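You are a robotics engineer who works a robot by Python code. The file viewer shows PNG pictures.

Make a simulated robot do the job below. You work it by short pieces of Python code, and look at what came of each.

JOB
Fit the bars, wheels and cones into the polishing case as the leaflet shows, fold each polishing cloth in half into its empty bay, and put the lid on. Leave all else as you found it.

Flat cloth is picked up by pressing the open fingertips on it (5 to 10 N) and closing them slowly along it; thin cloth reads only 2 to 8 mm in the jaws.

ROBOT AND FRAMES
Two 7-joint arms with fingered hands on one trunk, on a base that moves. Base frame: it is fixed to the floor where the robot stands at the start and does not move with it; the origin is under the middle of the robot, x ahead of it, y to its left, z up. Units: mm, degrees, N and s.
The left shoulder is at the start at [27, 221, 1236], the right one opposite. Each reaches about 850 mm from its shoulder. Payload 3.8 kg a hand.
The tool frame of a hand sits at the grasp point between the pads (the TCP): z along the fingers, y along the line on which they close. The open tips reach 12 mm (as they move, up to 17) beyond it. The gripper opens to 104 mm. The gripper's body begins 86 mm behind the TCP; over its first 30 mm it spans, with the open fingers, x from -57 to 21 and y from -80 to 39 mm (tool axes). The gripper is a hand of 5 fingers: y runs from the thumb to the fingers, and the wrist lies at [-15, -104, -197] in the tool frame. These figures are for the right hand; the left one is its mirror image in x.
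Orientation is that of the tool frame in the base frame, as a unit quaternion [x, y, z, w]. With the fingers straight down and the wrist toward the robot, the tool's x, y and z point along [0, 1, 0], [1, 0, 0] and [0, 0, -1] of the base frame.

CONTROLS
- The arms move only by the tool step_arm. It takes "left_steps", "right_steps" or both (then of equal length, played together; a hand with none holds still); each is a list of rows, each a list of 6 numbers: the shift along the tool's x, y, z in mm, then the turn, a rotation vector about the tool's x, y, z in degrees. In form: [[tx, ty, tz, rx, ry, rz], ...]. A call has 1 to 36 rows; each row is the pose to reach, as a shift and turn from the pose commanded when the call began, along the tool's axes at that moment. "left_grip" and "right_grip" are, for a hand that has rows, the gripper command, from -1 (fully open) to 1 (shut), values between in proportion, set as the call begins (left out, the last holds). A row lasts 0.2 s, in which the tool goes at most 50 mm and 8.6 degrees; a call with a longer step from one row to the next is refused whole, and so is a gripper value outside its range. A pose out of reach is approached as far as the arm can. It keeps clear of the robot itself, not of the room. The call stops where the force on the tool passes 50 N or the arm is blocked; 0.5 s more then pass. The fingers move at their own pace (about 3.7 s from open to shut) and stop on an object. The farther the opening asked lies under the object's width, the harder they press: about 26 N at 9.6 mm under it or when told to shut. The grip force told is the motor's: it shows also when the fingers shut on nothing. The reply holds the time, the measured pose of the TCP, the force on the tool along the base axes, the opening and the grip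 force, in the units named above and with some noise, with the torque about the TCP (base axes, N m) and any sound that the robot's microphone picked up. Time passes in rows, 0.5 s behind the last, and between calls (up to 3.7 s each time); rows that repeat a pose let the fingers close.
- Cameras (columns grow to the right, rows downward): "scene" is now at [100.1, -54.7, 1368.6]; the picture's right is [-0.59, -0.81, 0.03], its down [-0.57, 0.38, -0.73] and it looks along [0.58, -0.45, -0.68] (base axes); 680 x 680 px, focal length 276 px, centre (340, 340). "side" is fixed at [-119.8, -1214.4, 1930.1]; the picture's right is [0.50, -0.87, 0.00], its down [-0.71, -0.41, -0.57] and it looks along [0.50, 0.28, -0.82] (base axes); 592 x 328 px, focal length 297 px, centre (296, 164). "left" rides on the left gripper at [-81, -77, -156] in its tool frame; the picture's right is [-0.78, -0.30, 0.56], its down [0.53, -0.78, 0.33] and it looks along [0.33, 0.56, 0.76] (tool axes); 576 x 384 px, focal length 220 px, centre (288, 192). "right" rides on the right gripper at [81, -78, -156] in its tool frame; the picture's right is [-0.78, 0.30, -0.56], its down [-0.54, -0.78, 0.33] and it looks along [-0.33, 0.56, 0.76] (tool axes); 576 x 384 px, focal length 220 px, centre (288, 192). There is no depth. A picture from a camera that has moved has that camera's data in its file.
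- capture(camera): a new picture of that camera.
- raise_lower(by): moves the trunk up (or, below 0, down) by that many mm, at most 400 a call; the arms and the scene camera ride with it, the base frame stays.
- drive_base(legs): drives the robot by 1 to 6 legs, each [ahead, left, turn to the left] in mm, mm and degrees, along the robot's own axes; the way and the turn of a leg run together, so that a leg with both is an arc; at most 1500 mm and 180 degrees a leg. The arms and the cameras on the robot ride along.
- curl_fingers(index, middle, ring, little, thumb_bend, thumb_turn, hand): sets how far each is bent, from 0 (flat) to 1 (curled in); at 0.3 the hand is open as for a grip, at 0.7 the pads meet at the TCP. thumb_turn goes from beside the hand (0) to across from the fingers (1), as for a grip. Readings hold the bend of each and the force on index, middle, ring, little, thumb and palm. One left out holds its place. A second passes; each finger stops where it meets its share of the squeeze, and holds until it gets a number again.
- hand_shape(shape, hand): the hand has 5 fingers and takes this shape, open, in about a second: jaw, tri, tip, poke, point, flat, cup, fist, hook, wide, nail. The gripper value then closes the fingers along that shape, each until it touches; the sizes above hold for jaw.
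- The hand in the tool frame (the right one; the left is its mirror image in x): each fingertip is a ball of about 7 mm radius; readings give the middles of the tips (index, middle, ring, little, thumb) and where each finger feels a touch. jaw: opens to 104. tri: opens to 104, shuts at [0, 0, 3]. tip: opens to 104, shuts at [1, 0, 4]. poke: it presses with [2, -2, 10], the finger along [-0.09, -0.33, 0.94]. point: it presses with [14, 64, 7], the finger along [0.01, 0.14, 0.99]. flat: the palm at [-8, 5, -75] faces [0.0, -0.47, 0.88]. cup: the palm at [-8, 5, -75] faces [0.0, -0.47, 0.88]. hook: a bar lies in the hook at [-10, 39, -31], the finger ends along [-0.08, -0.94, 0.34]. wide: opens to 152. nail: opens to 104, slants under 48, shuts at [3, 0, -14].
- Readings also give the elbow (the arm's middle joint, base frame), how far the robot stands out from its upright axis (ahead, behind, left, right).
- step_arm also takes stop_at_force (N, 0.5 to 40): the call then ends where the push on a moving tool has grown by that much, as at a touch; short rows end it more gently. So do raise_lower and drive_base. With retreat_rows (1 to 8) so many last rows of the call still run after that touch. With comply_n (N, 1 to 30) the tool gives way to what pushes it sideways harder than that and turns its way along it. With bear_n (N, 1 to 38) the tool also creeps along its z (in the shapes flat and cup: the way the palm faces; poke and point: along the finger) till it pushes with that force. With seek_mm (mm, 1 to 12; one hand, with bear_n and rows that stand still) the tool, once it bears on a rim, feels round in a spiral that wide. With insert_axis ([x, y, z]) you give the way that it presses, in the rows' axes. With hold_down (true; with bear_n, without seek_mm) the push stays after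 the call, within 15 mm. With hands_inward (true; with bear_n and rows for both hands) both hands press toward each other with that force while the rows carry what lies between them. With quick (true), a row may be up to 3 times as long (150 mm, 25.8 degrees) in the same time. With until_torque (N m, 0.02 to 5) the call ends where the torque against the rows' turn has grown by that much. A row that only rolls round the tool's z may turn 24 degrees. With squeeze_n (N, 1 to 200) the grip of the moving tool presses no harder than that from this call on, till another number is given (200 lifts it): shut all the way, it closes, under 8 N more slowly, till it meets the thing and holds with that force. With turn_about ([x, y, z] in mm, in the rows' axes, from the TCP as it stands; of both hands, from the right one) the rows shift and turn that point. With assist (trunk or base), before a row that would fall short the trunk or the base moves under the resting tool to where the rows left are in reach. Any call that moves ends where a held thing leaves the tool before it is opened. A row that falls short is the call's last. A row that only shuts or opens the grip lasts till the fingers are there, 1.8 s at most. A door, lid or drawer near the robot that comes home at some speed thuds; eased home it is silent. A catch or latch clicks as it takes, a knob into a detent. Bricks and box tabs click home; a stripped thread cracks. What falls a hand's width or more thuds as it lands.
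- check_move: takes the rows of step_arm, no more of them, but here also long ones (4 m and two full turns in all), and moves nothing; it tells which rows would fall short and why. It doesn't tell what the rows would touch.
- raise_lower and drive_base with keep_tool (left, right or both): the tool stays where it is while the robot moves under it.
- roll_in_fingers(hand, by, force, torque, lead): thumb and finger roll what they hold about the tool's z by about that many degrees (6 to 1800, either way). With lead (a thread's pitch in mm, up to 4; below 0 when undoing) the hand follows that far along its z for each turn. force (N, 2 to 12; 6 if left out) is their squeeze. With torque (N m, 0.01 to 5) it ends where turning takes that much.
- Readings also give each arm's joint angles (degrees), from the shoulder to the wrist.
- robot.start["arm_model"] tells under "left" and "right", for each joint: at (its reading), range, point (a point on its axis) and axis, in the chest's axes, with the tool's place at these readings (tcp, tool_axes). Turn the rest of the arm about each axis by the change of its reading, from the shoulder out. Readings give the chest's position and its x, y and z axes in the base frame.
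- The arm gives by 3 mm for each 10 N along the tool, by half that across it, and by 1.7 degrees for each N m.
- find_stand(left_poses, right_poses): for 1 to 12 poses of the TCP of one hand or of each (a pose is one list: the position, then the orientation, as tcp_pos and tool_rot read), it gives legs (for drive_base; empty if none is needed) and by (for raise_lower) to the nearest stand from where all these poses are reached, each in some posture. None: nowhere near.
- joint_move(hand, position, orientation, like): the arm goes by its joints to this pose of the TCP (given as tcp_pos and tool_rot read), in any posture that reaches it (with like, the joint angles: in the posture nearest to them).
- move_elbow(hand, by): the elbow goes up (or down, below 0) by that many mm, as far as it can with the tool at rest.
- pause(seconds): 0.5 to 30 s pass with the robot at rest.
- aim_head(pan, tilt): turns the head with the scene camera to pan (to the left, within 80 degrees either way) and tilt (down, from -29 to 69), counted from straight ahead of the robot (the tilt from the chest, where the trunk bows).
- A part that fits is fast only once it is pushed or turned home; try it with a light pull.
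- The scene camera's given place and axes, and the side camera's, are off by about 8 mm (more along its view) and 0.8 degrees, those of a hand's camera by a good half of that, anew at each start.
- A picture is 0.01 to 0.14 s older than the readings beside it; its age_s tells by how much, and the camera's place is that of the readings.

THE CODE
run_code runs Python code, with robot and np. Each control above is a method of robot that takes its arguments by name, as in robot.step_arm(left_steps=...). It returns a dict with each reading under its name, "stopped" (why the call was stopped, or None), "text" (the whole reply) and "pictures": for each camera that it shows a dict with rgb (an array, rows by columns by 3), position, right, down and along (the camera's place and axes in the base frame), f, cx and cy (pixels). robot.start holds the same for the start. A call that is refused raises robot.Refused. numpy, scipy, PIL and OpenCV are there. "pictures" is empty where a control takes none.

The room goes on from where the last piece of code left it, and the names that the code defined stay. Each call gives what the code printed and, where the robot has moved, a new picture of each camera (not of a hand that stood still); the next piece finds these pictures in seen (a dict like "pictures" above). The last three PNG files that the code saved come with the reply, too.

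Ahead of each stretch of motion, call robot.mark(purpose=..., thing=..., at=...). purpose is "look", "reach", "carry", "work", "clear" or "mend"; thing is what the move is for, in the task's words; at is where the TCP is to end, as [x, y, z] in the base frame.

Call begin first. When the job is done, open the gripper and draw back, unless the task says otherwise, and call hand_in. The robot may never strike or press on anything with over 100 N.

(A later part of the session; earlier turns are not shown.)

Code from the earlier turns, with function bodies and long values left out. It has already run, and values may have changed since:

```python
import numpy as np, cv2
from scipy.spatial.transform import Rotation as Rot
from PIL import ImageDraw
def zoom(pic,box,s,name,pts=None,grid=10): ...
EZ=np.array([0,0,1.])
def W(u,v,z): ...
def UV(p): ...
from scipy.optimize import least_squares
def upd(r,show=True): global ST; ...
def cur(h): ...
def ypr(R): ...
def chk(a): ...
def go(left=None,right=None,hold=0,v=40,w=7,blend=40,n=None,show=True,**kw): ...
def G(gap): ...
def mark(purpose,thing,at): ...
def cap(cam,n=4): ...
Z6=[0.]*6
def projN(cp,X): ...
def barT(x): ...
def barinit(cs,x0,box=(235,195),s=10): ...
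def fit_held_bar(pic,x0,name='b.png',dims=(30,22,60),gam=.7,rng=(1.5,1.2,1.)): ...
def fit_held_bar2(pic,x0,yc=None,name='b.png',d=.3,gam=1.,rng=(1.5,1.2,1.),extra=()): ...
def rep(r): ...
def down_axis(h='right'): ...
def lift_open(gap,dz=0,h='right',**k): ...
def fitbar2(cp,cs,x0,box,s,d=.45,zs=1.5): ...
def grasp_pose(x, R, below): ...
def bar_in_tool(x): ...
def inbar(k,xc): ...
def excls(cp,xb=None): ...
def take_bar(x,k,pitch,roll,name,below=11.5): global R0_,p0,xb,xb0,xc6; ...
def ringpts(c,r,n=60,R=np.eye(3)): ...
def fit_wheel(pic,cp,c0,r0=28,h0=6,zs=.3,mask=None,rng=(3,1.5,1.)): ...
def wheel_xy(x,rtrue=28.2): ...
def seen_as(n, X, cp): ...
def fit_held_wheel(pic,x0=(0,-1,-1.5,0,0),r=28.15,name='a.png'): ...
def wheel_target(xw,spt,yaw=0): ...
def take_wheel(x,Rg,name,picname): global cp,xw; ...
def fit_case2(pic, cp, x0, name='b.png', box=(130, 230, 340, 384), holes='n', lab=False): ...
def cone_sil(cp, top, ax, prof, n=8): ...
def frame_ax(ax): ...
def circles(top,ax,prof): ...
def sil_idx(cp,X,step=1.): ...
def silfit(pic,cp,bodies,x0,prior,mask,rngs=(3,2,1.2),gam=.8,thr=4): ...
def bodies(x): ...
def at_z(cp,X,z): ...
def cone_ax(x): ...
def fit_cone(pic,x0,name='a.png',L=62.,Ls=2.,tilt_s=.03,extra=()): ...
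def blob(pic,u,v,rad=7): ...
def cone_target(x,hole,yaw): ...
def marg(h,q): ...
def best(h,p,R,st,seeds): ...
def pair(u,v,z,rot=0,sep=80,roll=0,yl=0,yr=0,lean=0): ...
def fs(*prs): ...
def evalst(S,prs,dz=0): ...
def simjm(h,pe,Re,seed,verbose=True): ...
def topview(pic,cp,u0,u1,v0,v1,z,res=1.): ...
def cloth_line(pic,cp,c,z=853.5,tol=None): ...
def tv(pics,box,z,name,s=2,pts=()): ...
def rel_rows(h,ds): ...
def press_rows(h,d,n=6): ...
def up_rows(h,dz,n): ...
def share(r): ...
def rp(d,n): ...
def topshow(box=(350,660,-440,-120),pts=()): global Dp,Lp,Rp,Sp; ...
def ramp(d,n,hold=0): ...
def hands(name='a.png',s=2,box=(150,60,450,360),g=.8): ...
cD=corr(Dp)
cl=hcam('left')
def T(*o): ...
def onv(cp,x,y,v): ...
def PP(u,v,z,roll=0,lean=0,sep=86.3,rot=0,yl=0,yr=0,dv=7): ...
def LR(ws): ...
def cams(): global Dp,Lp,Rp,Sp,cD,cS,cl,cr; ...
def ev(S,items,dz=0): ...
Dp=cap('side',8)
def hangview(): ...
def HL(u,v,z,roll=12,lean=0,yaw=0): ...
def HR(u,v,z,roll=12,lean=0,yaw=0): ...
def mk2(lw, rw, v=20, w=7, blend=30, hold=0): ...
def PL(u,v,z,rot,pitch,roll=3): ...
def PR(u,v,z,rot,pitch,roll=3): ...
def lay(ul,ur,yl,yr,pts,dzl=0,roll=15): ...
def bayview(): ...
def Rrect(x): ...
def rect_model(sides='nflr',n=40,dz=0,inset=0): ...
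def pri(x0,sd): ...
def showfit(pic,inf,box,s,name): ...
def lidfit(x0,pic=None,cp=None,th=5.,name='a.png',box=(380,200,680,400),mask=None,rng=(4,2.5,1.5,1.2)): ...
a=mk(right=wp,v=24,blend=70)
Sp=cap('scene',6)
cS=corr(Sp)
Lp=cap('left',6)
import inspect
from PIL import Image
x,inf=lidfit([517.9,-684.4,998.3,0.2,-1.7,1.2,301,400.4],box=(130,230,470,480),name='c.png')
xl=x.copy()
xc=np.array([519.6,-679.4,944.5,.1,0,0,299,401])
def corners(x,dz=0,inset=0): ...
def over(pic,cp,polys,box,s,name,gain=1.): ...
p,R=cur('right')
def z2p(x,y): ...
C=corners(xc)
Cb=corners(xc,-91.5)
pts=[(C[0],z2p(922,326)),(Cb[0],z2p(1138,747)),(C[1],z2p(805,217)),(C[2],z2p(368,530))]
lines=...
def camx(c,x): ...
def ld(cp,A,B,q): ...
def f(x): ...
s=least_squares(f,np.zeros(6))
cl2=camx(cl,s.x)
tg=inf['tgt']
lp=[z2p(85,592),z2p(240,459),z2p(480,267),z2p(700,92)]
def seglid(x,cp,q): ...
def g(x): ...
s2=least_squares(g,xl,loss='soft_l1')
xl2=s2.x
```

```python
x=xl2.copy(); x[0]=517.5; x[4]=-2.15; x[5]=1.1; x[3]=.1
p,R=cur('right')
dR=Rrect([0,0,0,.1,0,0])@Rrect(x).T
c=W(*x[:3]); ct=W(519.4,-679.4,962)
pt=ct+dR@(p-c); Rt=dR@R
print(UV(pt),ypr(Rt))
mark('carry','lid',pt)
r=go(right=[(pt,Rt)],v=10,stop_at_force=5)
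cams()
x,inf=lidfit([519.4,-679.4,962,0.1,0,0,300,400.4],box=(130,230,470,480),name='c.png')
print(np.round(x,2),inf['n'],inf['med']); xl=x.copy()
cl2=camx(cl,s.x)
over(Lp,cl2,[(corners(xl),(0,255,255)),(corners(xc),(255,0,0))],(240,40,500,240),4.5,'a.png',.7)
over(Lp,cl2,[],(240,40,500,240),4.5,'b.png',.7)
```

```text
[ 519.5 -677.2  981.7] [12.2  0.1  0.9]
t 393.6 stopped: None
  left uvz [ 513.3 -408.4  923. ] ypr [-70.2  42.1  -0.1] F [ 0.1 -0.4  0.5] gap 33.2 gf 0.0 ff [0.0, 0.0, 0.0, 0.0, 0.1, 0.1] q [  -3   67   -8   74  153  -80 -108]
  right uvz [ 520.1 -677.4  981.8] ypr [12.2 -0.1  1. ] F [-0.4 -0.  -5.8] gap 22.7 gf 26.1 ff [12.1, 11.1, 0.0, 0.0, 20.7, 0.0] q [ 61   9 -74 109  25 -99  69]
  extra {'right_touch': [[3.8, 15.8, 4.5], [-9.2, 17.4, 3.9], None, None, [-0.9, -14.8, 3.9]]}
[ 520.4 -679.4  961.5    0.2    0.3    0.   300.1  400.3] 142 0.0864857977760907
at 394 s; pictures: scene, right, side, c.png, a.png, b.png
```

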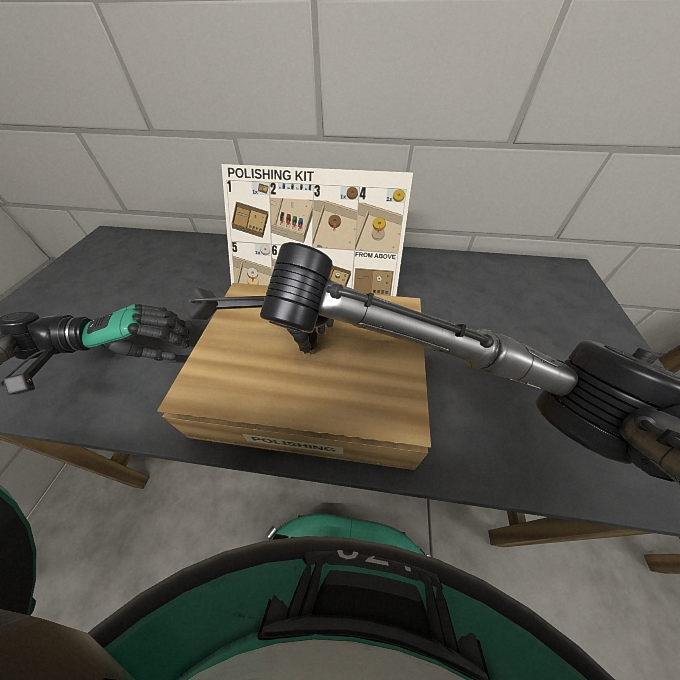

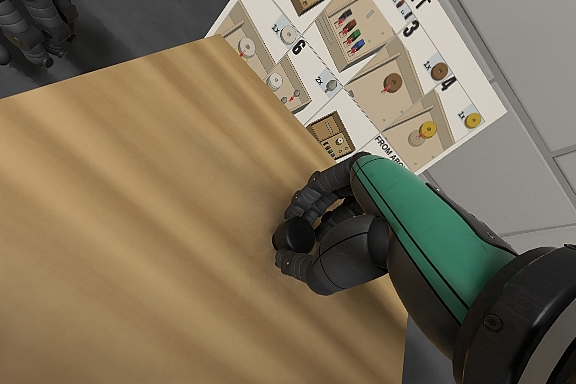

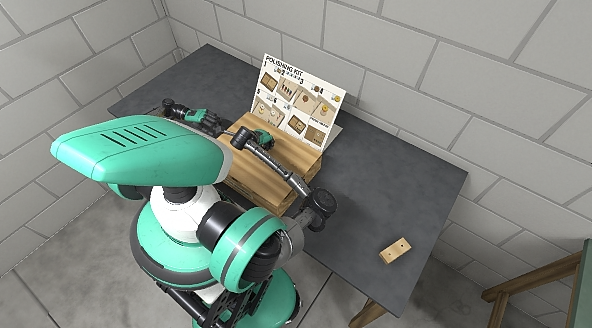

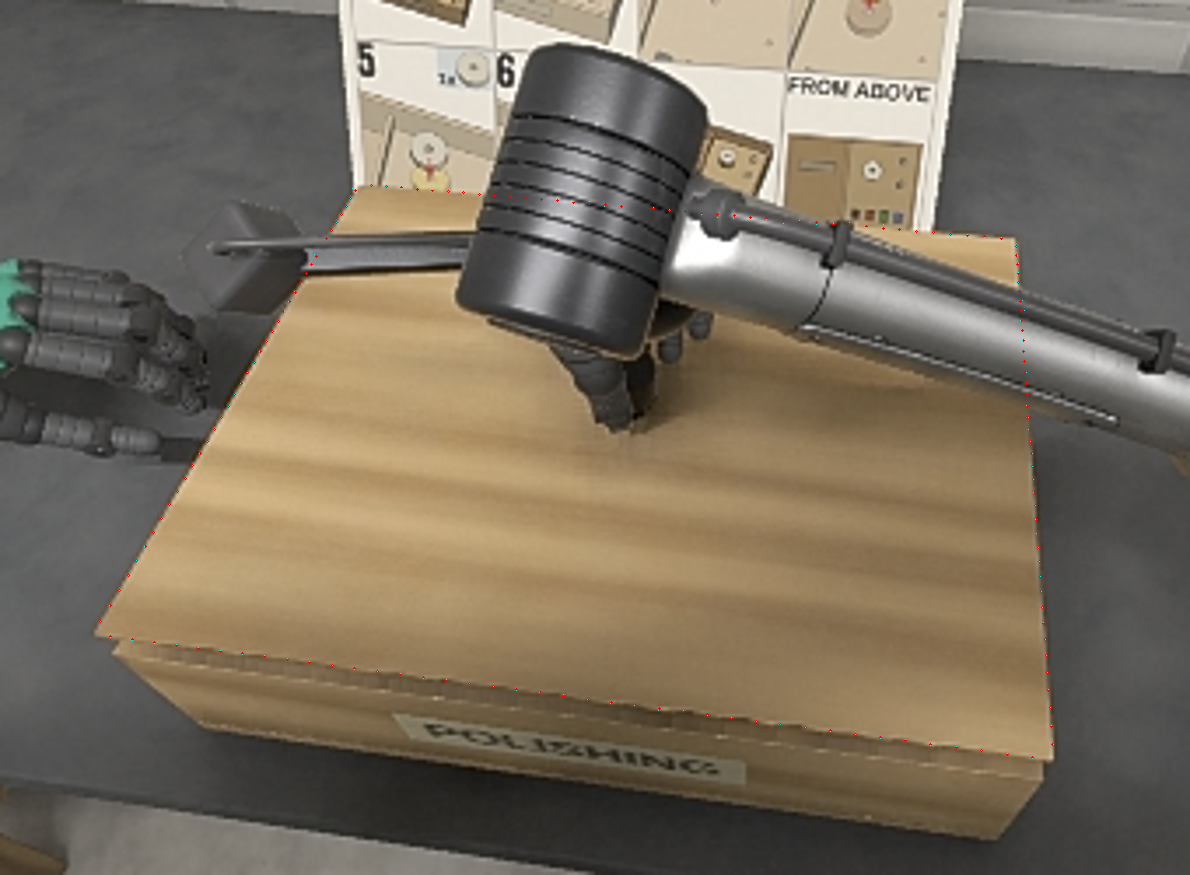

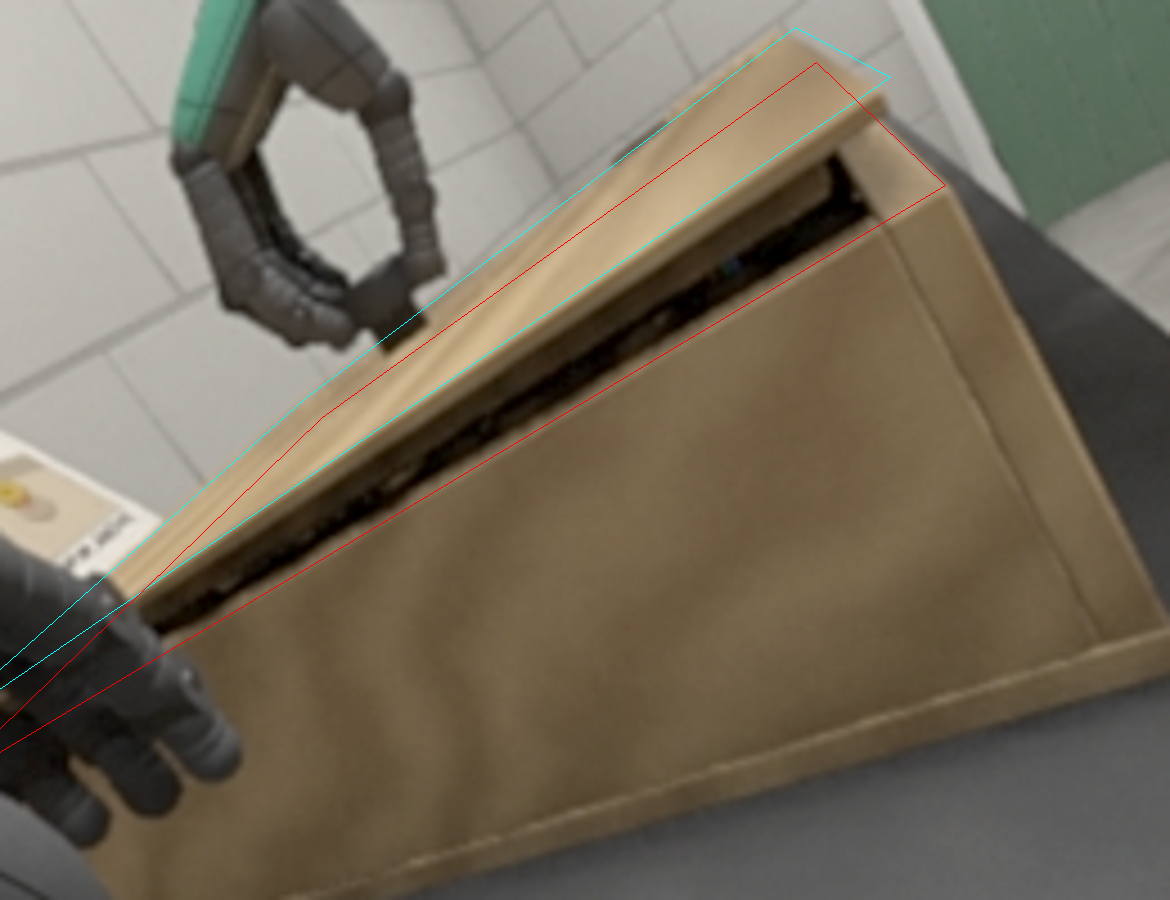

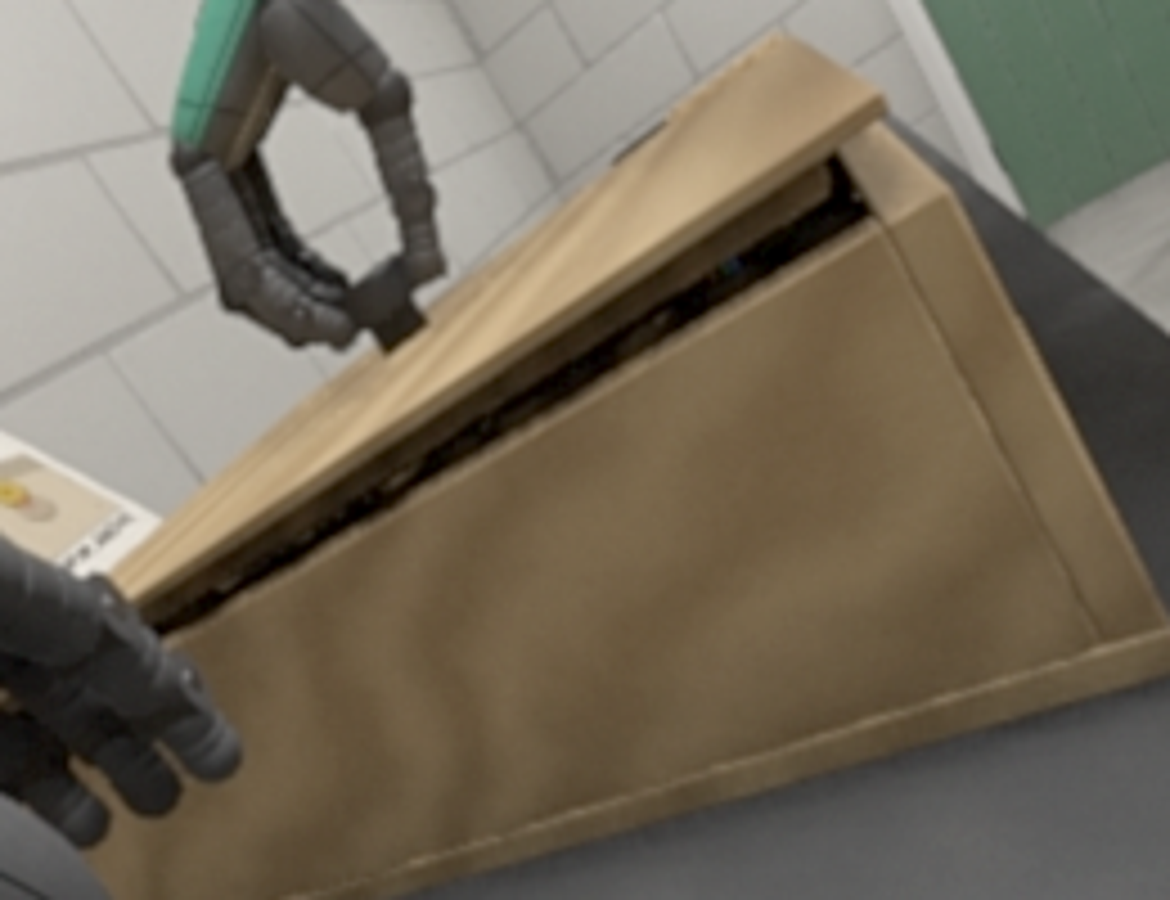

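```python
Lp=cap('left',6); Dp=cap('side',6)
over(Lp,cl2,[],(380,35,470,110),13,'a.png',.8)
over(Lp,cl2,[(corners(xl),(0,255,255)),(corners(xc),(255,0,0)),(corners(xl,-10,12),(255,255,0)),(corners(xc,0,11),(255,0,255))],(380,35,470,110),13,'b.png',.8)
im=Image.new('RGB',(1200,600))
for i,b in enumerate([(145,390,205,450),(390,415,450,475)]):
    over(Sp,cS,[(corners(xl),(0,255,255)),(corners(xc),(255,0,0))],b,10,'t.png'); im.paste(Image.open('t.png'),(600*i,0))
im.save('c.png')
```

```text
at 394 s; pictures: b.png, t.png, c.png
```

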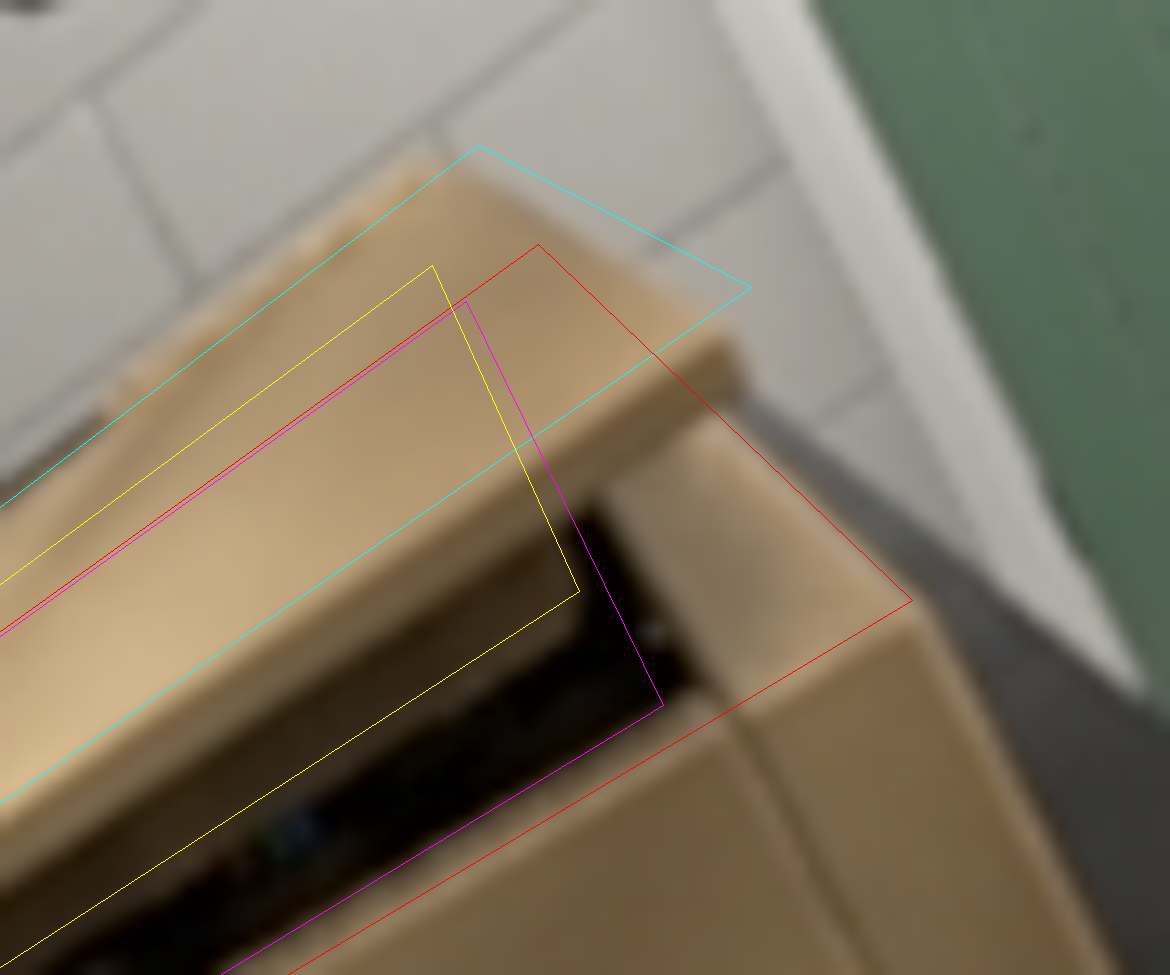

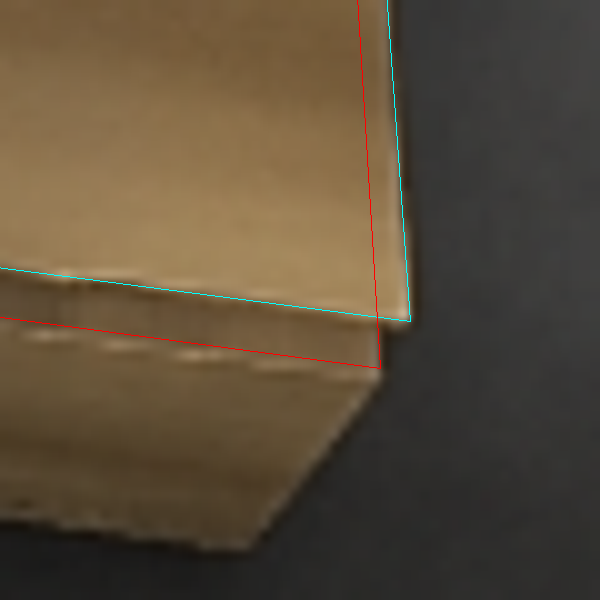

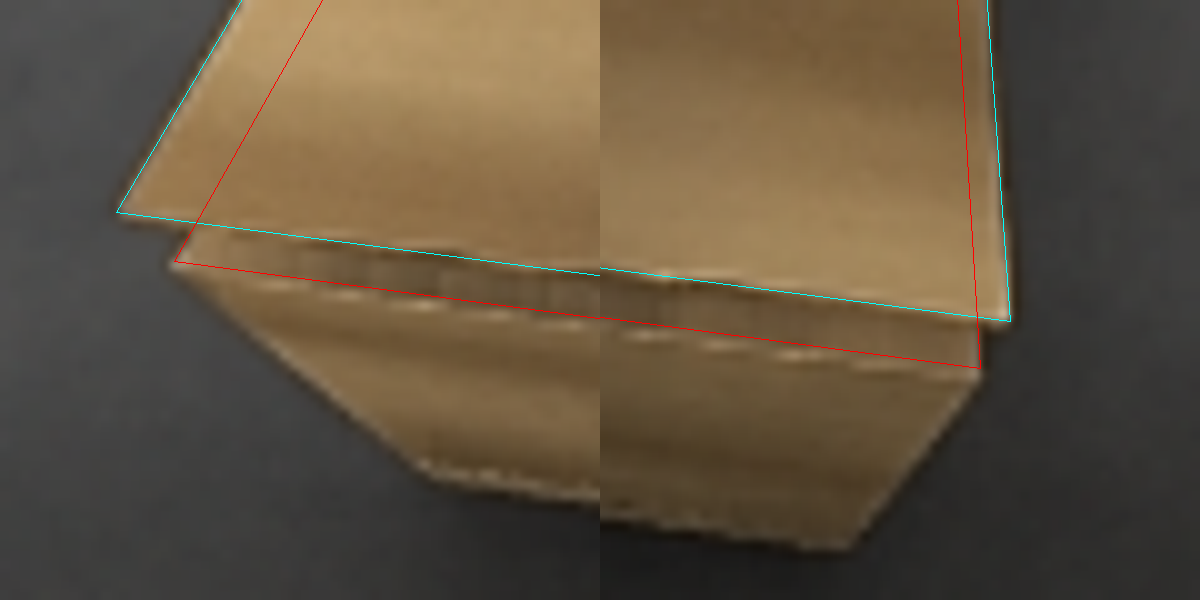

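```python
p,R=cur('right'); u=UV(p)
dR=Rrect([0,0,0,.1,0,0])@Rrect([0,0,0,.2,.15,0]).T; Rt=dR@R
p1=W(u[0]-2.2,u[1],u[2]-2); p2=W(u[0]-2.2,u[1],u[2]-17)
mark('carry','lid',W(u[0]-2.2,u[1],970))
r=go(right=[(p1,Rt),(p2,Rt)],v=3,blend=1,stop_at_force=10)
print(r['text'][-600:])
cams(); cl2=camx(cl,s.x)
over(Lp,cl2,[],(240,40,500,240),4.5,'b.png',.7)
over(Sp,cS,[],(130,230,470,480),3.5,'c.png')
```

```text
t 396.0 stopped: stopped in row 8 (right hand): the force on the tool changed by as much as was asked; the commanded pose now lies on the row's line, as far along as the tool got
  left uvz [ 513.1 -408.5  923.2] ypr [-70.2  42.1  -0.1] F [ 0.5 -0.1  0.8] gap 33.2 gf 0.0 ff [0.0, 0.1, 0.0, 0.0, 0.0, 0.0] q [  -3   67   -8   74  153  -80 -108]
  right uvz [ 517.6 -677.6  969.6] ypr [12.3 -0.1  1. ] F [-0.   0.3 -3. ] gap 23.0 gf 26.2 ff [12.8, 11.4, 0.0, 0.1, 21.5, 0.1] q [ 60   9 -75 109  24 -98  69]
  extra {'right_touch': [[3.9, 15.9, 4.1], [-8.8, 16.3, 3.6], None, None, [0.0, -15.6, 3.9]]}
[59.7, 9.1, -75.0, 108.6, 23.5, -97.7, 69.4]
right_elbow: [271.0, -1068.1, 1082.8]
right joints allow a turn about the tool's z of: [110.0, -200.0]
trunk travel left (down, up): [-312.0, 144.0]
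robot x, y, heading: [25.3, -791.9, -7.1]
stands out: [460.0, 350.0, 630.0, 330.0]
chest position: [13.7, -795.7, 1240.8]
chest axes: [[0.9913, -0.1185, -0.0567], [0.1186, 0.9929, -0.0002], [0.0563, -0.0065, 0.9984]]
head pan, tilt: [8.0, 48.0]
stopped in row 8 (right hand): the force on the tool changed by as much as was asked; the commanded pose now lies on the row's line, as far along as the tool got
at 396 s; pictures: scene, right, side, b.png, c.png
```

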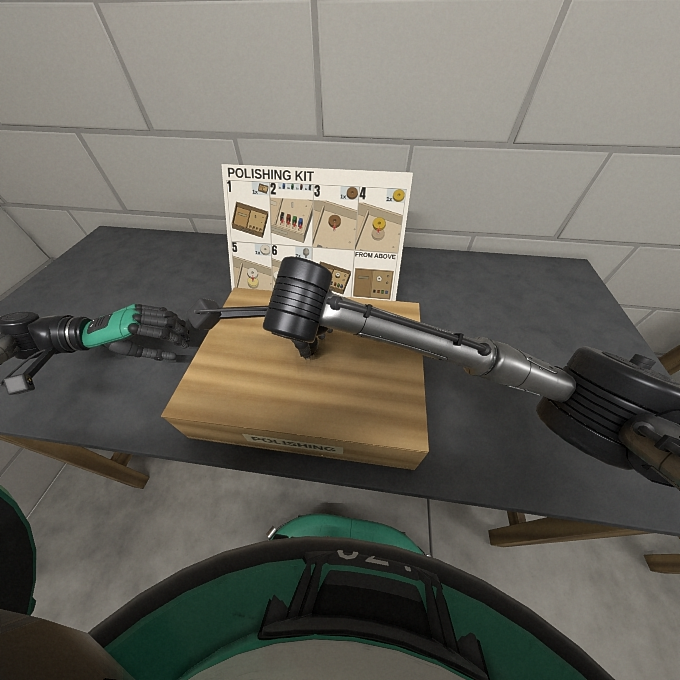

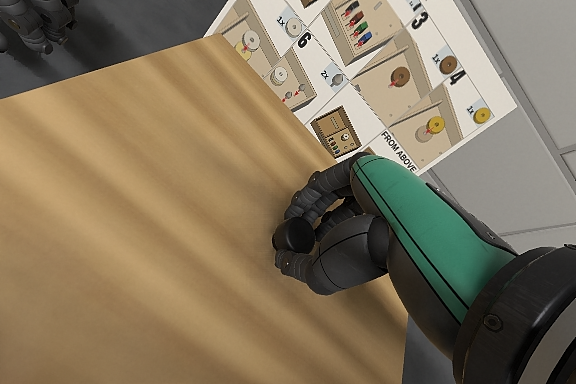

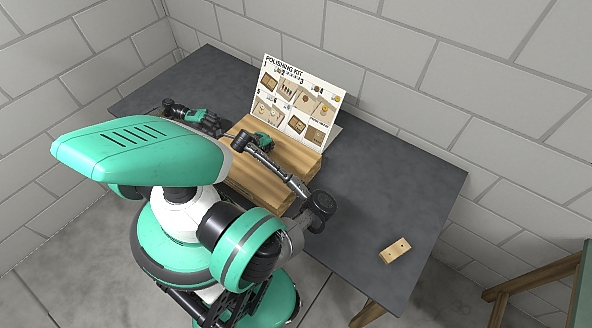

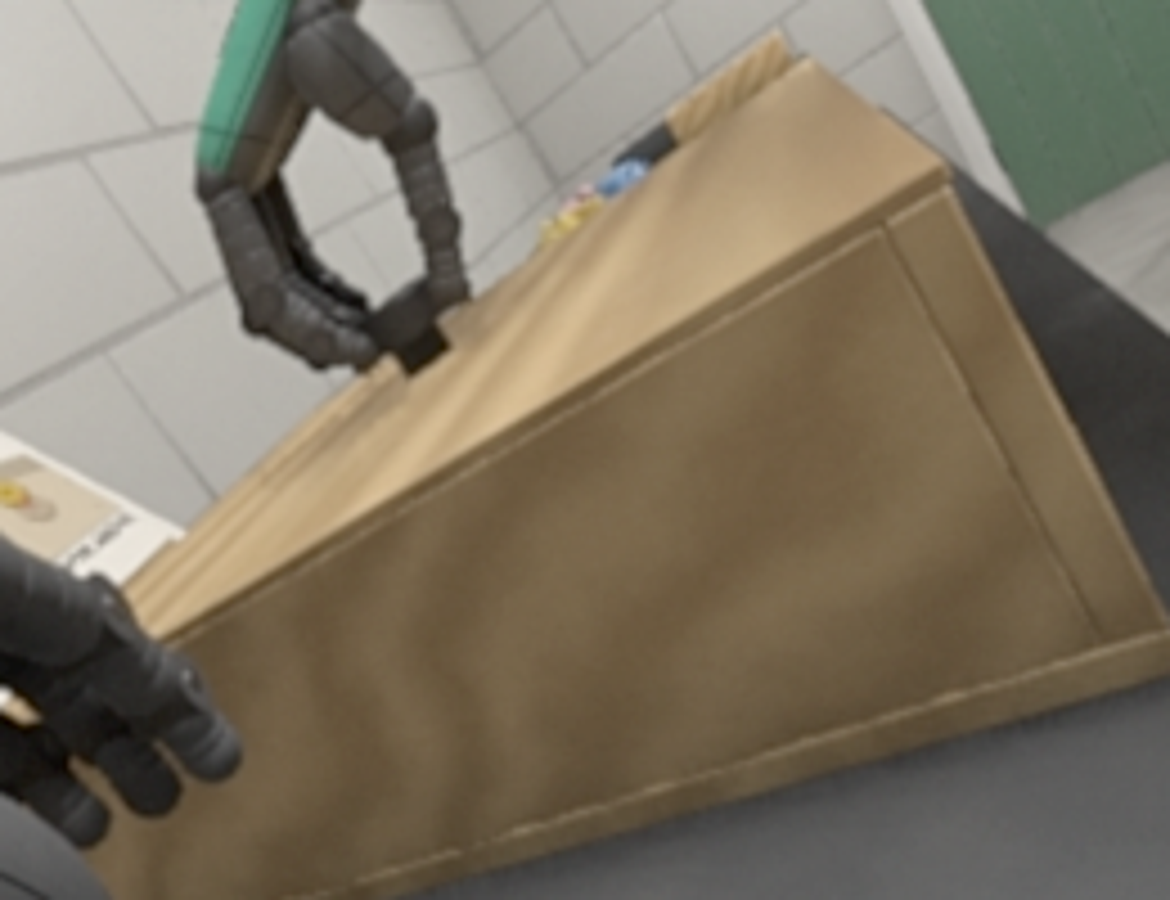

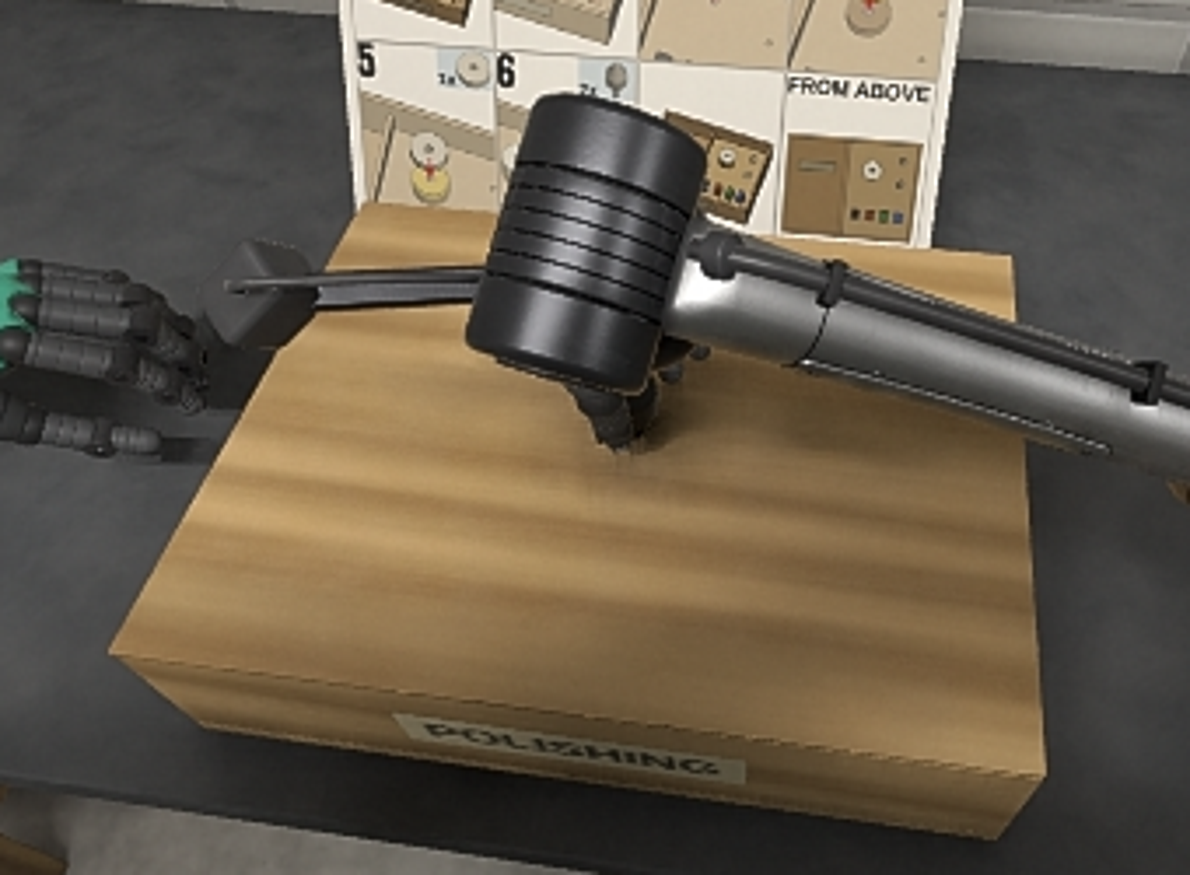

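```python
p,R=cur('right')
mark('work','lid',p-2*EZ)
r=upd(robot.step_arm(right_steps=[Z6]*5,bear_n=15),True)
print(r['text'][-350:]); print({k:r[k] for k in r if 'sound' in k or 'torque' in k})
cams(); cl2=camx(cl,s.x)
x,inf=lidfit([519.4,-679.4,948,0.1,0,0,300,400.4],box=(130,230,470,480),name='c.png',rng=(1.5,1.2,1.))
print(np.round(x,2),inf['n'],inf['med'])
over(Lp,cl2,[],(240,40,500,240),4.5,'b.png',.7)
```

```text
t 397.2 stopped: None
  left uvz [ 512.2 -408.5  923.5] ypr [-70.3  42.1  -0.2] F [ 0.5 -0.   0.9] gap 33.2 gf 0.1 ff [0.0, 0.1, 0.1, 0.0, 0.1, 0.0] q [  -3   67   -8   74  153  -80 -108]
  right uvz [ 517.6 -677.5  968.6] ypr [12.3  0.2  0.9] F [-0.2  0.1  6.1] gap 23.8 gf 25.7 ff [15.0, 13.5, 0.0, 0.0, 24.6, 0.0] q [ 60   9 -75 109  23 -97  70]
  extra {'right_touch': [[3.8, 16.0, 3.3], [-8.9, 15.8, 2.7], None, None, [-0.5, -15.4, 4.8]]}
ht joints allow a turn about the tool's z of: [30.0, -200.0]
trunk travel left (down, up): [-312.0, 144.0]
robot x, y, heading: [25.3, -791.9, -7.1]
stands out: [460.0, 350.0, 630.0, 330.0]
chest position: [12.5, -795.8, 1241.0]
chest axes: [[0.9914, -0.1185, -0.0556], [0.1187, 0.9929, 0.0002], [0.0552, -0.0068, 0.9985]]
head pan, tilt: [8.0, 48.0]
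{}
[ 517.9 -679.1  949.2    0.1   -0.     0.   299.9  400.5] 131 0.12531522309239918
at 397 s; pictures: scene, side, c.png, b.png
```

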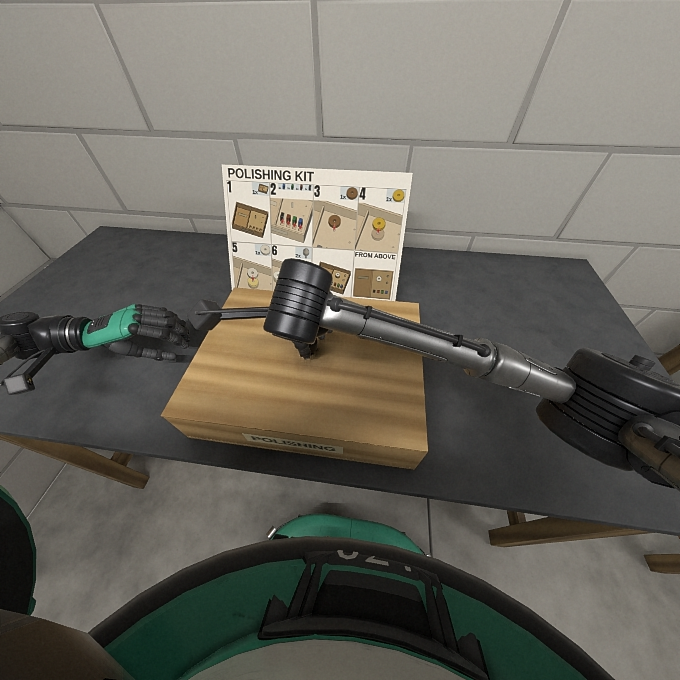

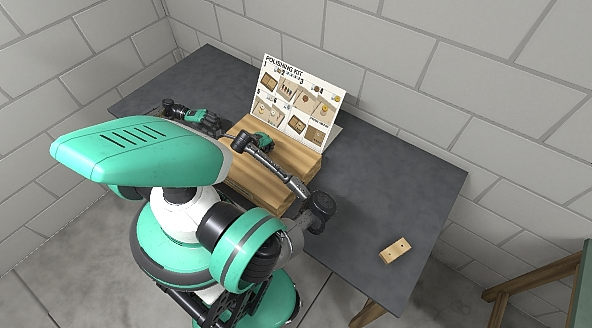

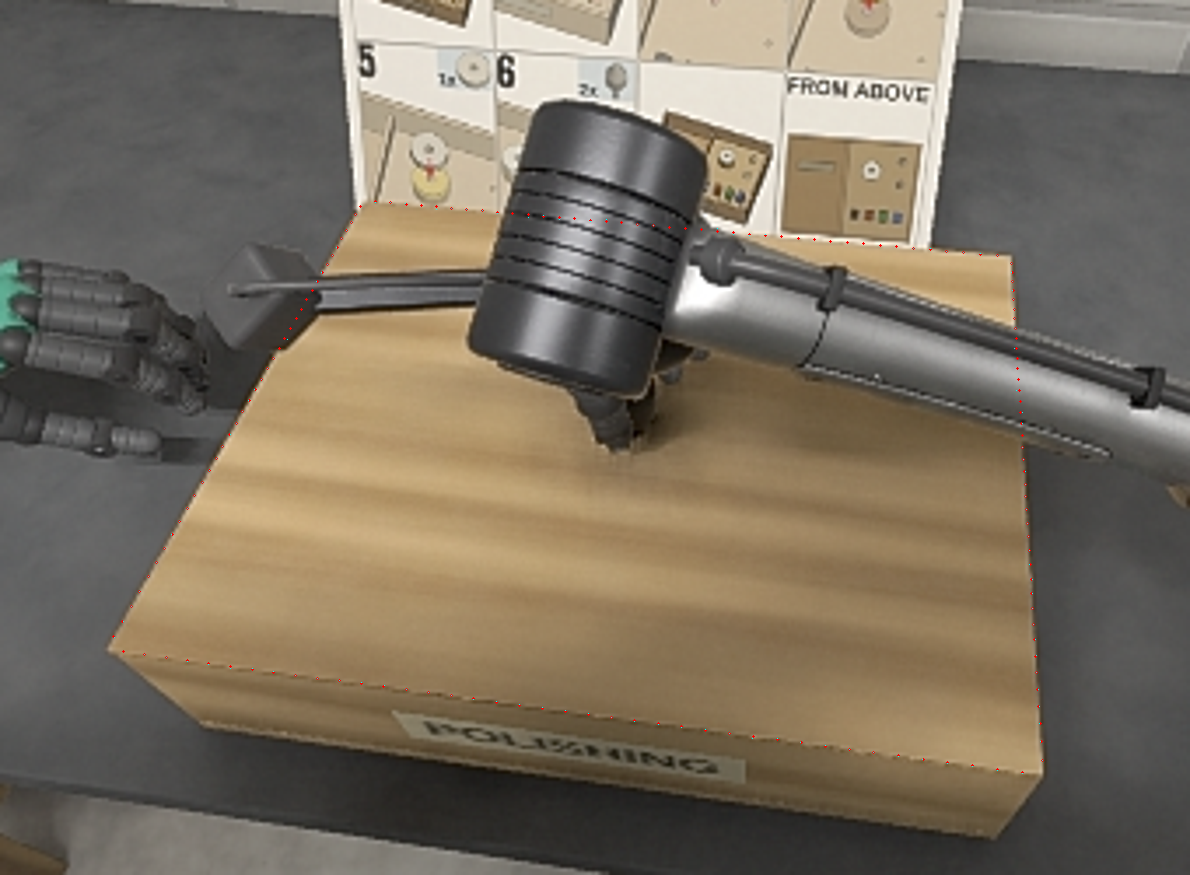

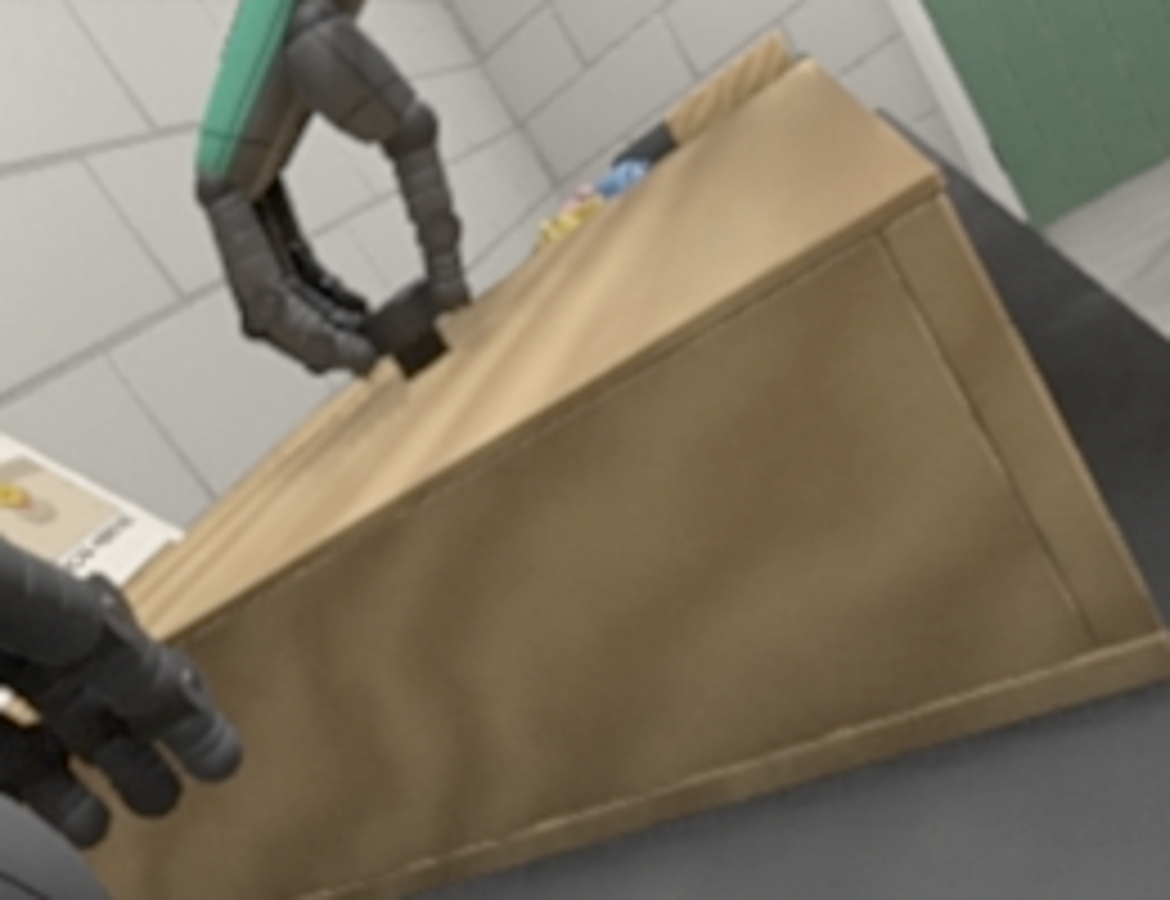

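```python
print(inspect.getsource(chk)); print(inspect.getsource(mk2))
p,R=cur('right'); pl,Rl=cur('left')
rw=[(W(517.6,-677.5,1015),R),(W(490,-740,1085),R)]
lw=[(W(495,-350,1000),Rl)]
a=mk2(lw,rw,25,20); print(len(a['left_steps'])); print(chk(a))
```

```text
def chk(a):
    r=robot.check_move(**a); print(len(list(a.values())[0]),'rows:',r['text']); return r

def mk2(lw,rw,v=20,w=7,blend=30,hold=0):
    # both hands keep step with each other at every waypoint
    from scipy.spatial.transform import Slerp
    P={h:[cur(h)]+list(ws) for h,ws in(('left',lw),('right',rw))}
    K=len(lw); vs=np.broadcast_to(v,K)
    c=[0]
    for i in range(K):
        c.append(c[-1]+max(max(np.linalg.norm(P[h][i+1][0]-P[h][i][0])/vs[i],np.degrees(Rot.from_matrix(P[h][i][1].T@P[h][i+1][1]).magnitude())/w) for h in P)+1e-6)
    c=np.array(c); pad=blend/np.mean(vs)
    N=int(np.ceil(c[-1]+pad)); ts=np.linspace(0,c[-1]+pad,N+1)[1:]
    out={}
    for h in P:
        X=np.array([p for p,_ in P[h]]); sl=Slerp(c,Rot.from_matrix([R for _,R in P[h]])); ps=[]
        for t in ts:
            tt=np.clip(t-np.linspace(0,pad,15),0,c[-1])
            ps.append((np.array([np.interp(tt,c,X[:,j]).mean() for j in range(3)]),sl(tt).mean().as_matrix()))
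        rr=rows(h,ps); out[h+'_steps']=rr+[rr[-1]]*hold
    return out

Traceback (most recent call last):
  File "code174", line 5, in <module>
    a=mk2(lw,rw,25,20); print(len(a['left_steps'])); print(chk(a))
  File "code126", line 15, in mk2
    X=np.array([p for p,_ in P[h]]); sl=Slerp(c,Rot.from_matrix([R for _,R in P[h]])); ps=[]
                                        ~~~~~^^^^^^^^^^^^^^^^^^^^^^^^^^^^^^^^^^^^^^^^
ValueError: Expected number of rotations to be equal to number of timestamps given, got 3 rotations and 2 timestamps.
at 397 s; pictures: none, as the robot has not moved
```

```python
p,R=cur('right'); pl,Rl=cur('left')
rw=[(W(517.6,-677.5,1015),R),(W(490,-740,1085),R)]
lw=[(W(504,-380,950),Rl),(W(495,-345,1000),Rl)]
a=mk2(lw,rw,25,7,20); r=chk(a)
```

```text
7 rows: every row is in reach
left fingertips at the last pose, as now bent (base frame): [[451.0, -422.0, 1013.0], [467.0, -418.0, 1013.0], [483.0, -412.0, 1017.0], [496.0, -402.0, 1026.0], [448.0, -384.0, 981.0]]
right fingertips at the last pose, as now bent (base frame): [[419.0, -785.0, 1075.0], [421.0, -801.0, 1075.0], [418.0, -818.0, 1077.0], [421.0, -834.0, 1091.0], [380.0, -794.0, 1075.0]]
at 397 s; pictures: scene, side
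```

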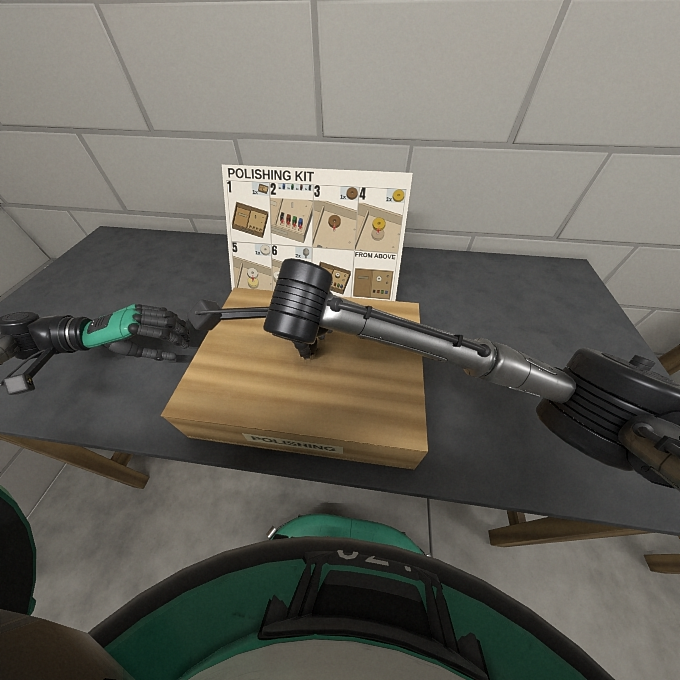

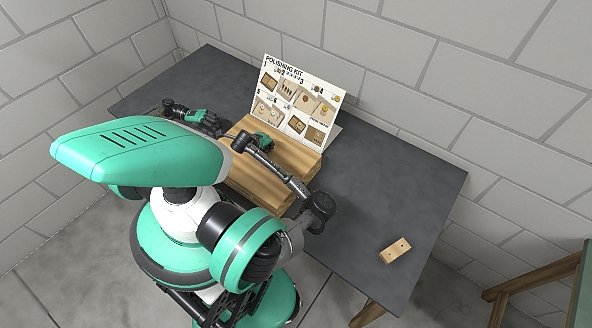

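```python
mark('clear','lid',W(490,-740,1085))
r=upd(robot.step_arm(right_steps=[Z6],right_grip=G(55)),True)
assert r['right_gap']>45 if 'right_gap' in r else True
ok=max(r['right_finger_forces'])<1.5 if 'right_finger_forces' in r else None
print(ok,[k for k in r if k.startswith('right')])
op=[r[k] for k in r if k.startswith('right') and ('open' in k or 'gap' in k)][0]
if op>45:
    a=mk2(lw,rw,25,7,20)
    r=upd(robot.step_arm(**a,left_grip=-1,right_grip=-1),True)
cams()
x,inf=lidfit([517.9,-679.1,949,0.1,0,0,300,400.4],box=(130,230,470,480),name='c.png',rng=(1.5,1.2,1.))
print(np.round(x,2),inf['n'],inf['med'])
zoom(Dp,(200,60,430,280),4.5,'b.png',grid=0)
```

```text
t 400.6 stopped: None
  left uvz [ 512.8 -408.1  923.3] ypr [-70.2  42.1  -0.1] F [0.7 0.2 0.7] gap 33.2 gf 0.0 ff [0.1, 0.0, 0.0, 0.1, 0.0, 0.0] q [  -3   67   -8   74  153  -80 -108]
  right uvz [ 518.3 -678.   968.6] ypr [12.3  0.2  0.9] F [-0.6  0.  -0.1] gap 55.4 gf 0.0 ff [0.1, 0.0, 0.0, 0.0, 0.0, 0.0] q [ 59   9 -75 109  23 -97  69]
None ['right_tcp_pos', 'right_tool_rot', 'right_ft_force', 'right_mean force', 'right_moment', 'right_finger_gap', 'right_gripper_force', 'right_shape', 'right_bend', 'right_finger forces', 'right_fingertips', 'right_joint angles', 'right_elbow', "right joints allow a turn about the tool's z of"]
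t 402.5 stopped: None
  left uvz [ 494.9 -344.8  999.9] ypr [-70.3  42.1  -0.2] F [ 0.4 -0.2  0.4] gap 95.0 gf 0.1 ff [0.1, 0.1, 0.0, 0.1, 0.0, 0.0] q [ -7  63  17  71 142 -94 -95]
  right uvz [ 488.5 -740.4 1078. ] ypr [11.8  0.4  1. ] F [0.  0.  0.3] gap 97.5 gf 0.0 ff [0.0, 0.0, 0.1, 0.0, 0.1, 0.0] q [  78   20  -72  125   46 -106   78]
[ 517.9 -679.   949.3   -0.1    0.     0.1  300.1  400.3] 154 0.11280254811231312
at 404 s; pictures: scene, right, left, side, c.png, b.png
```

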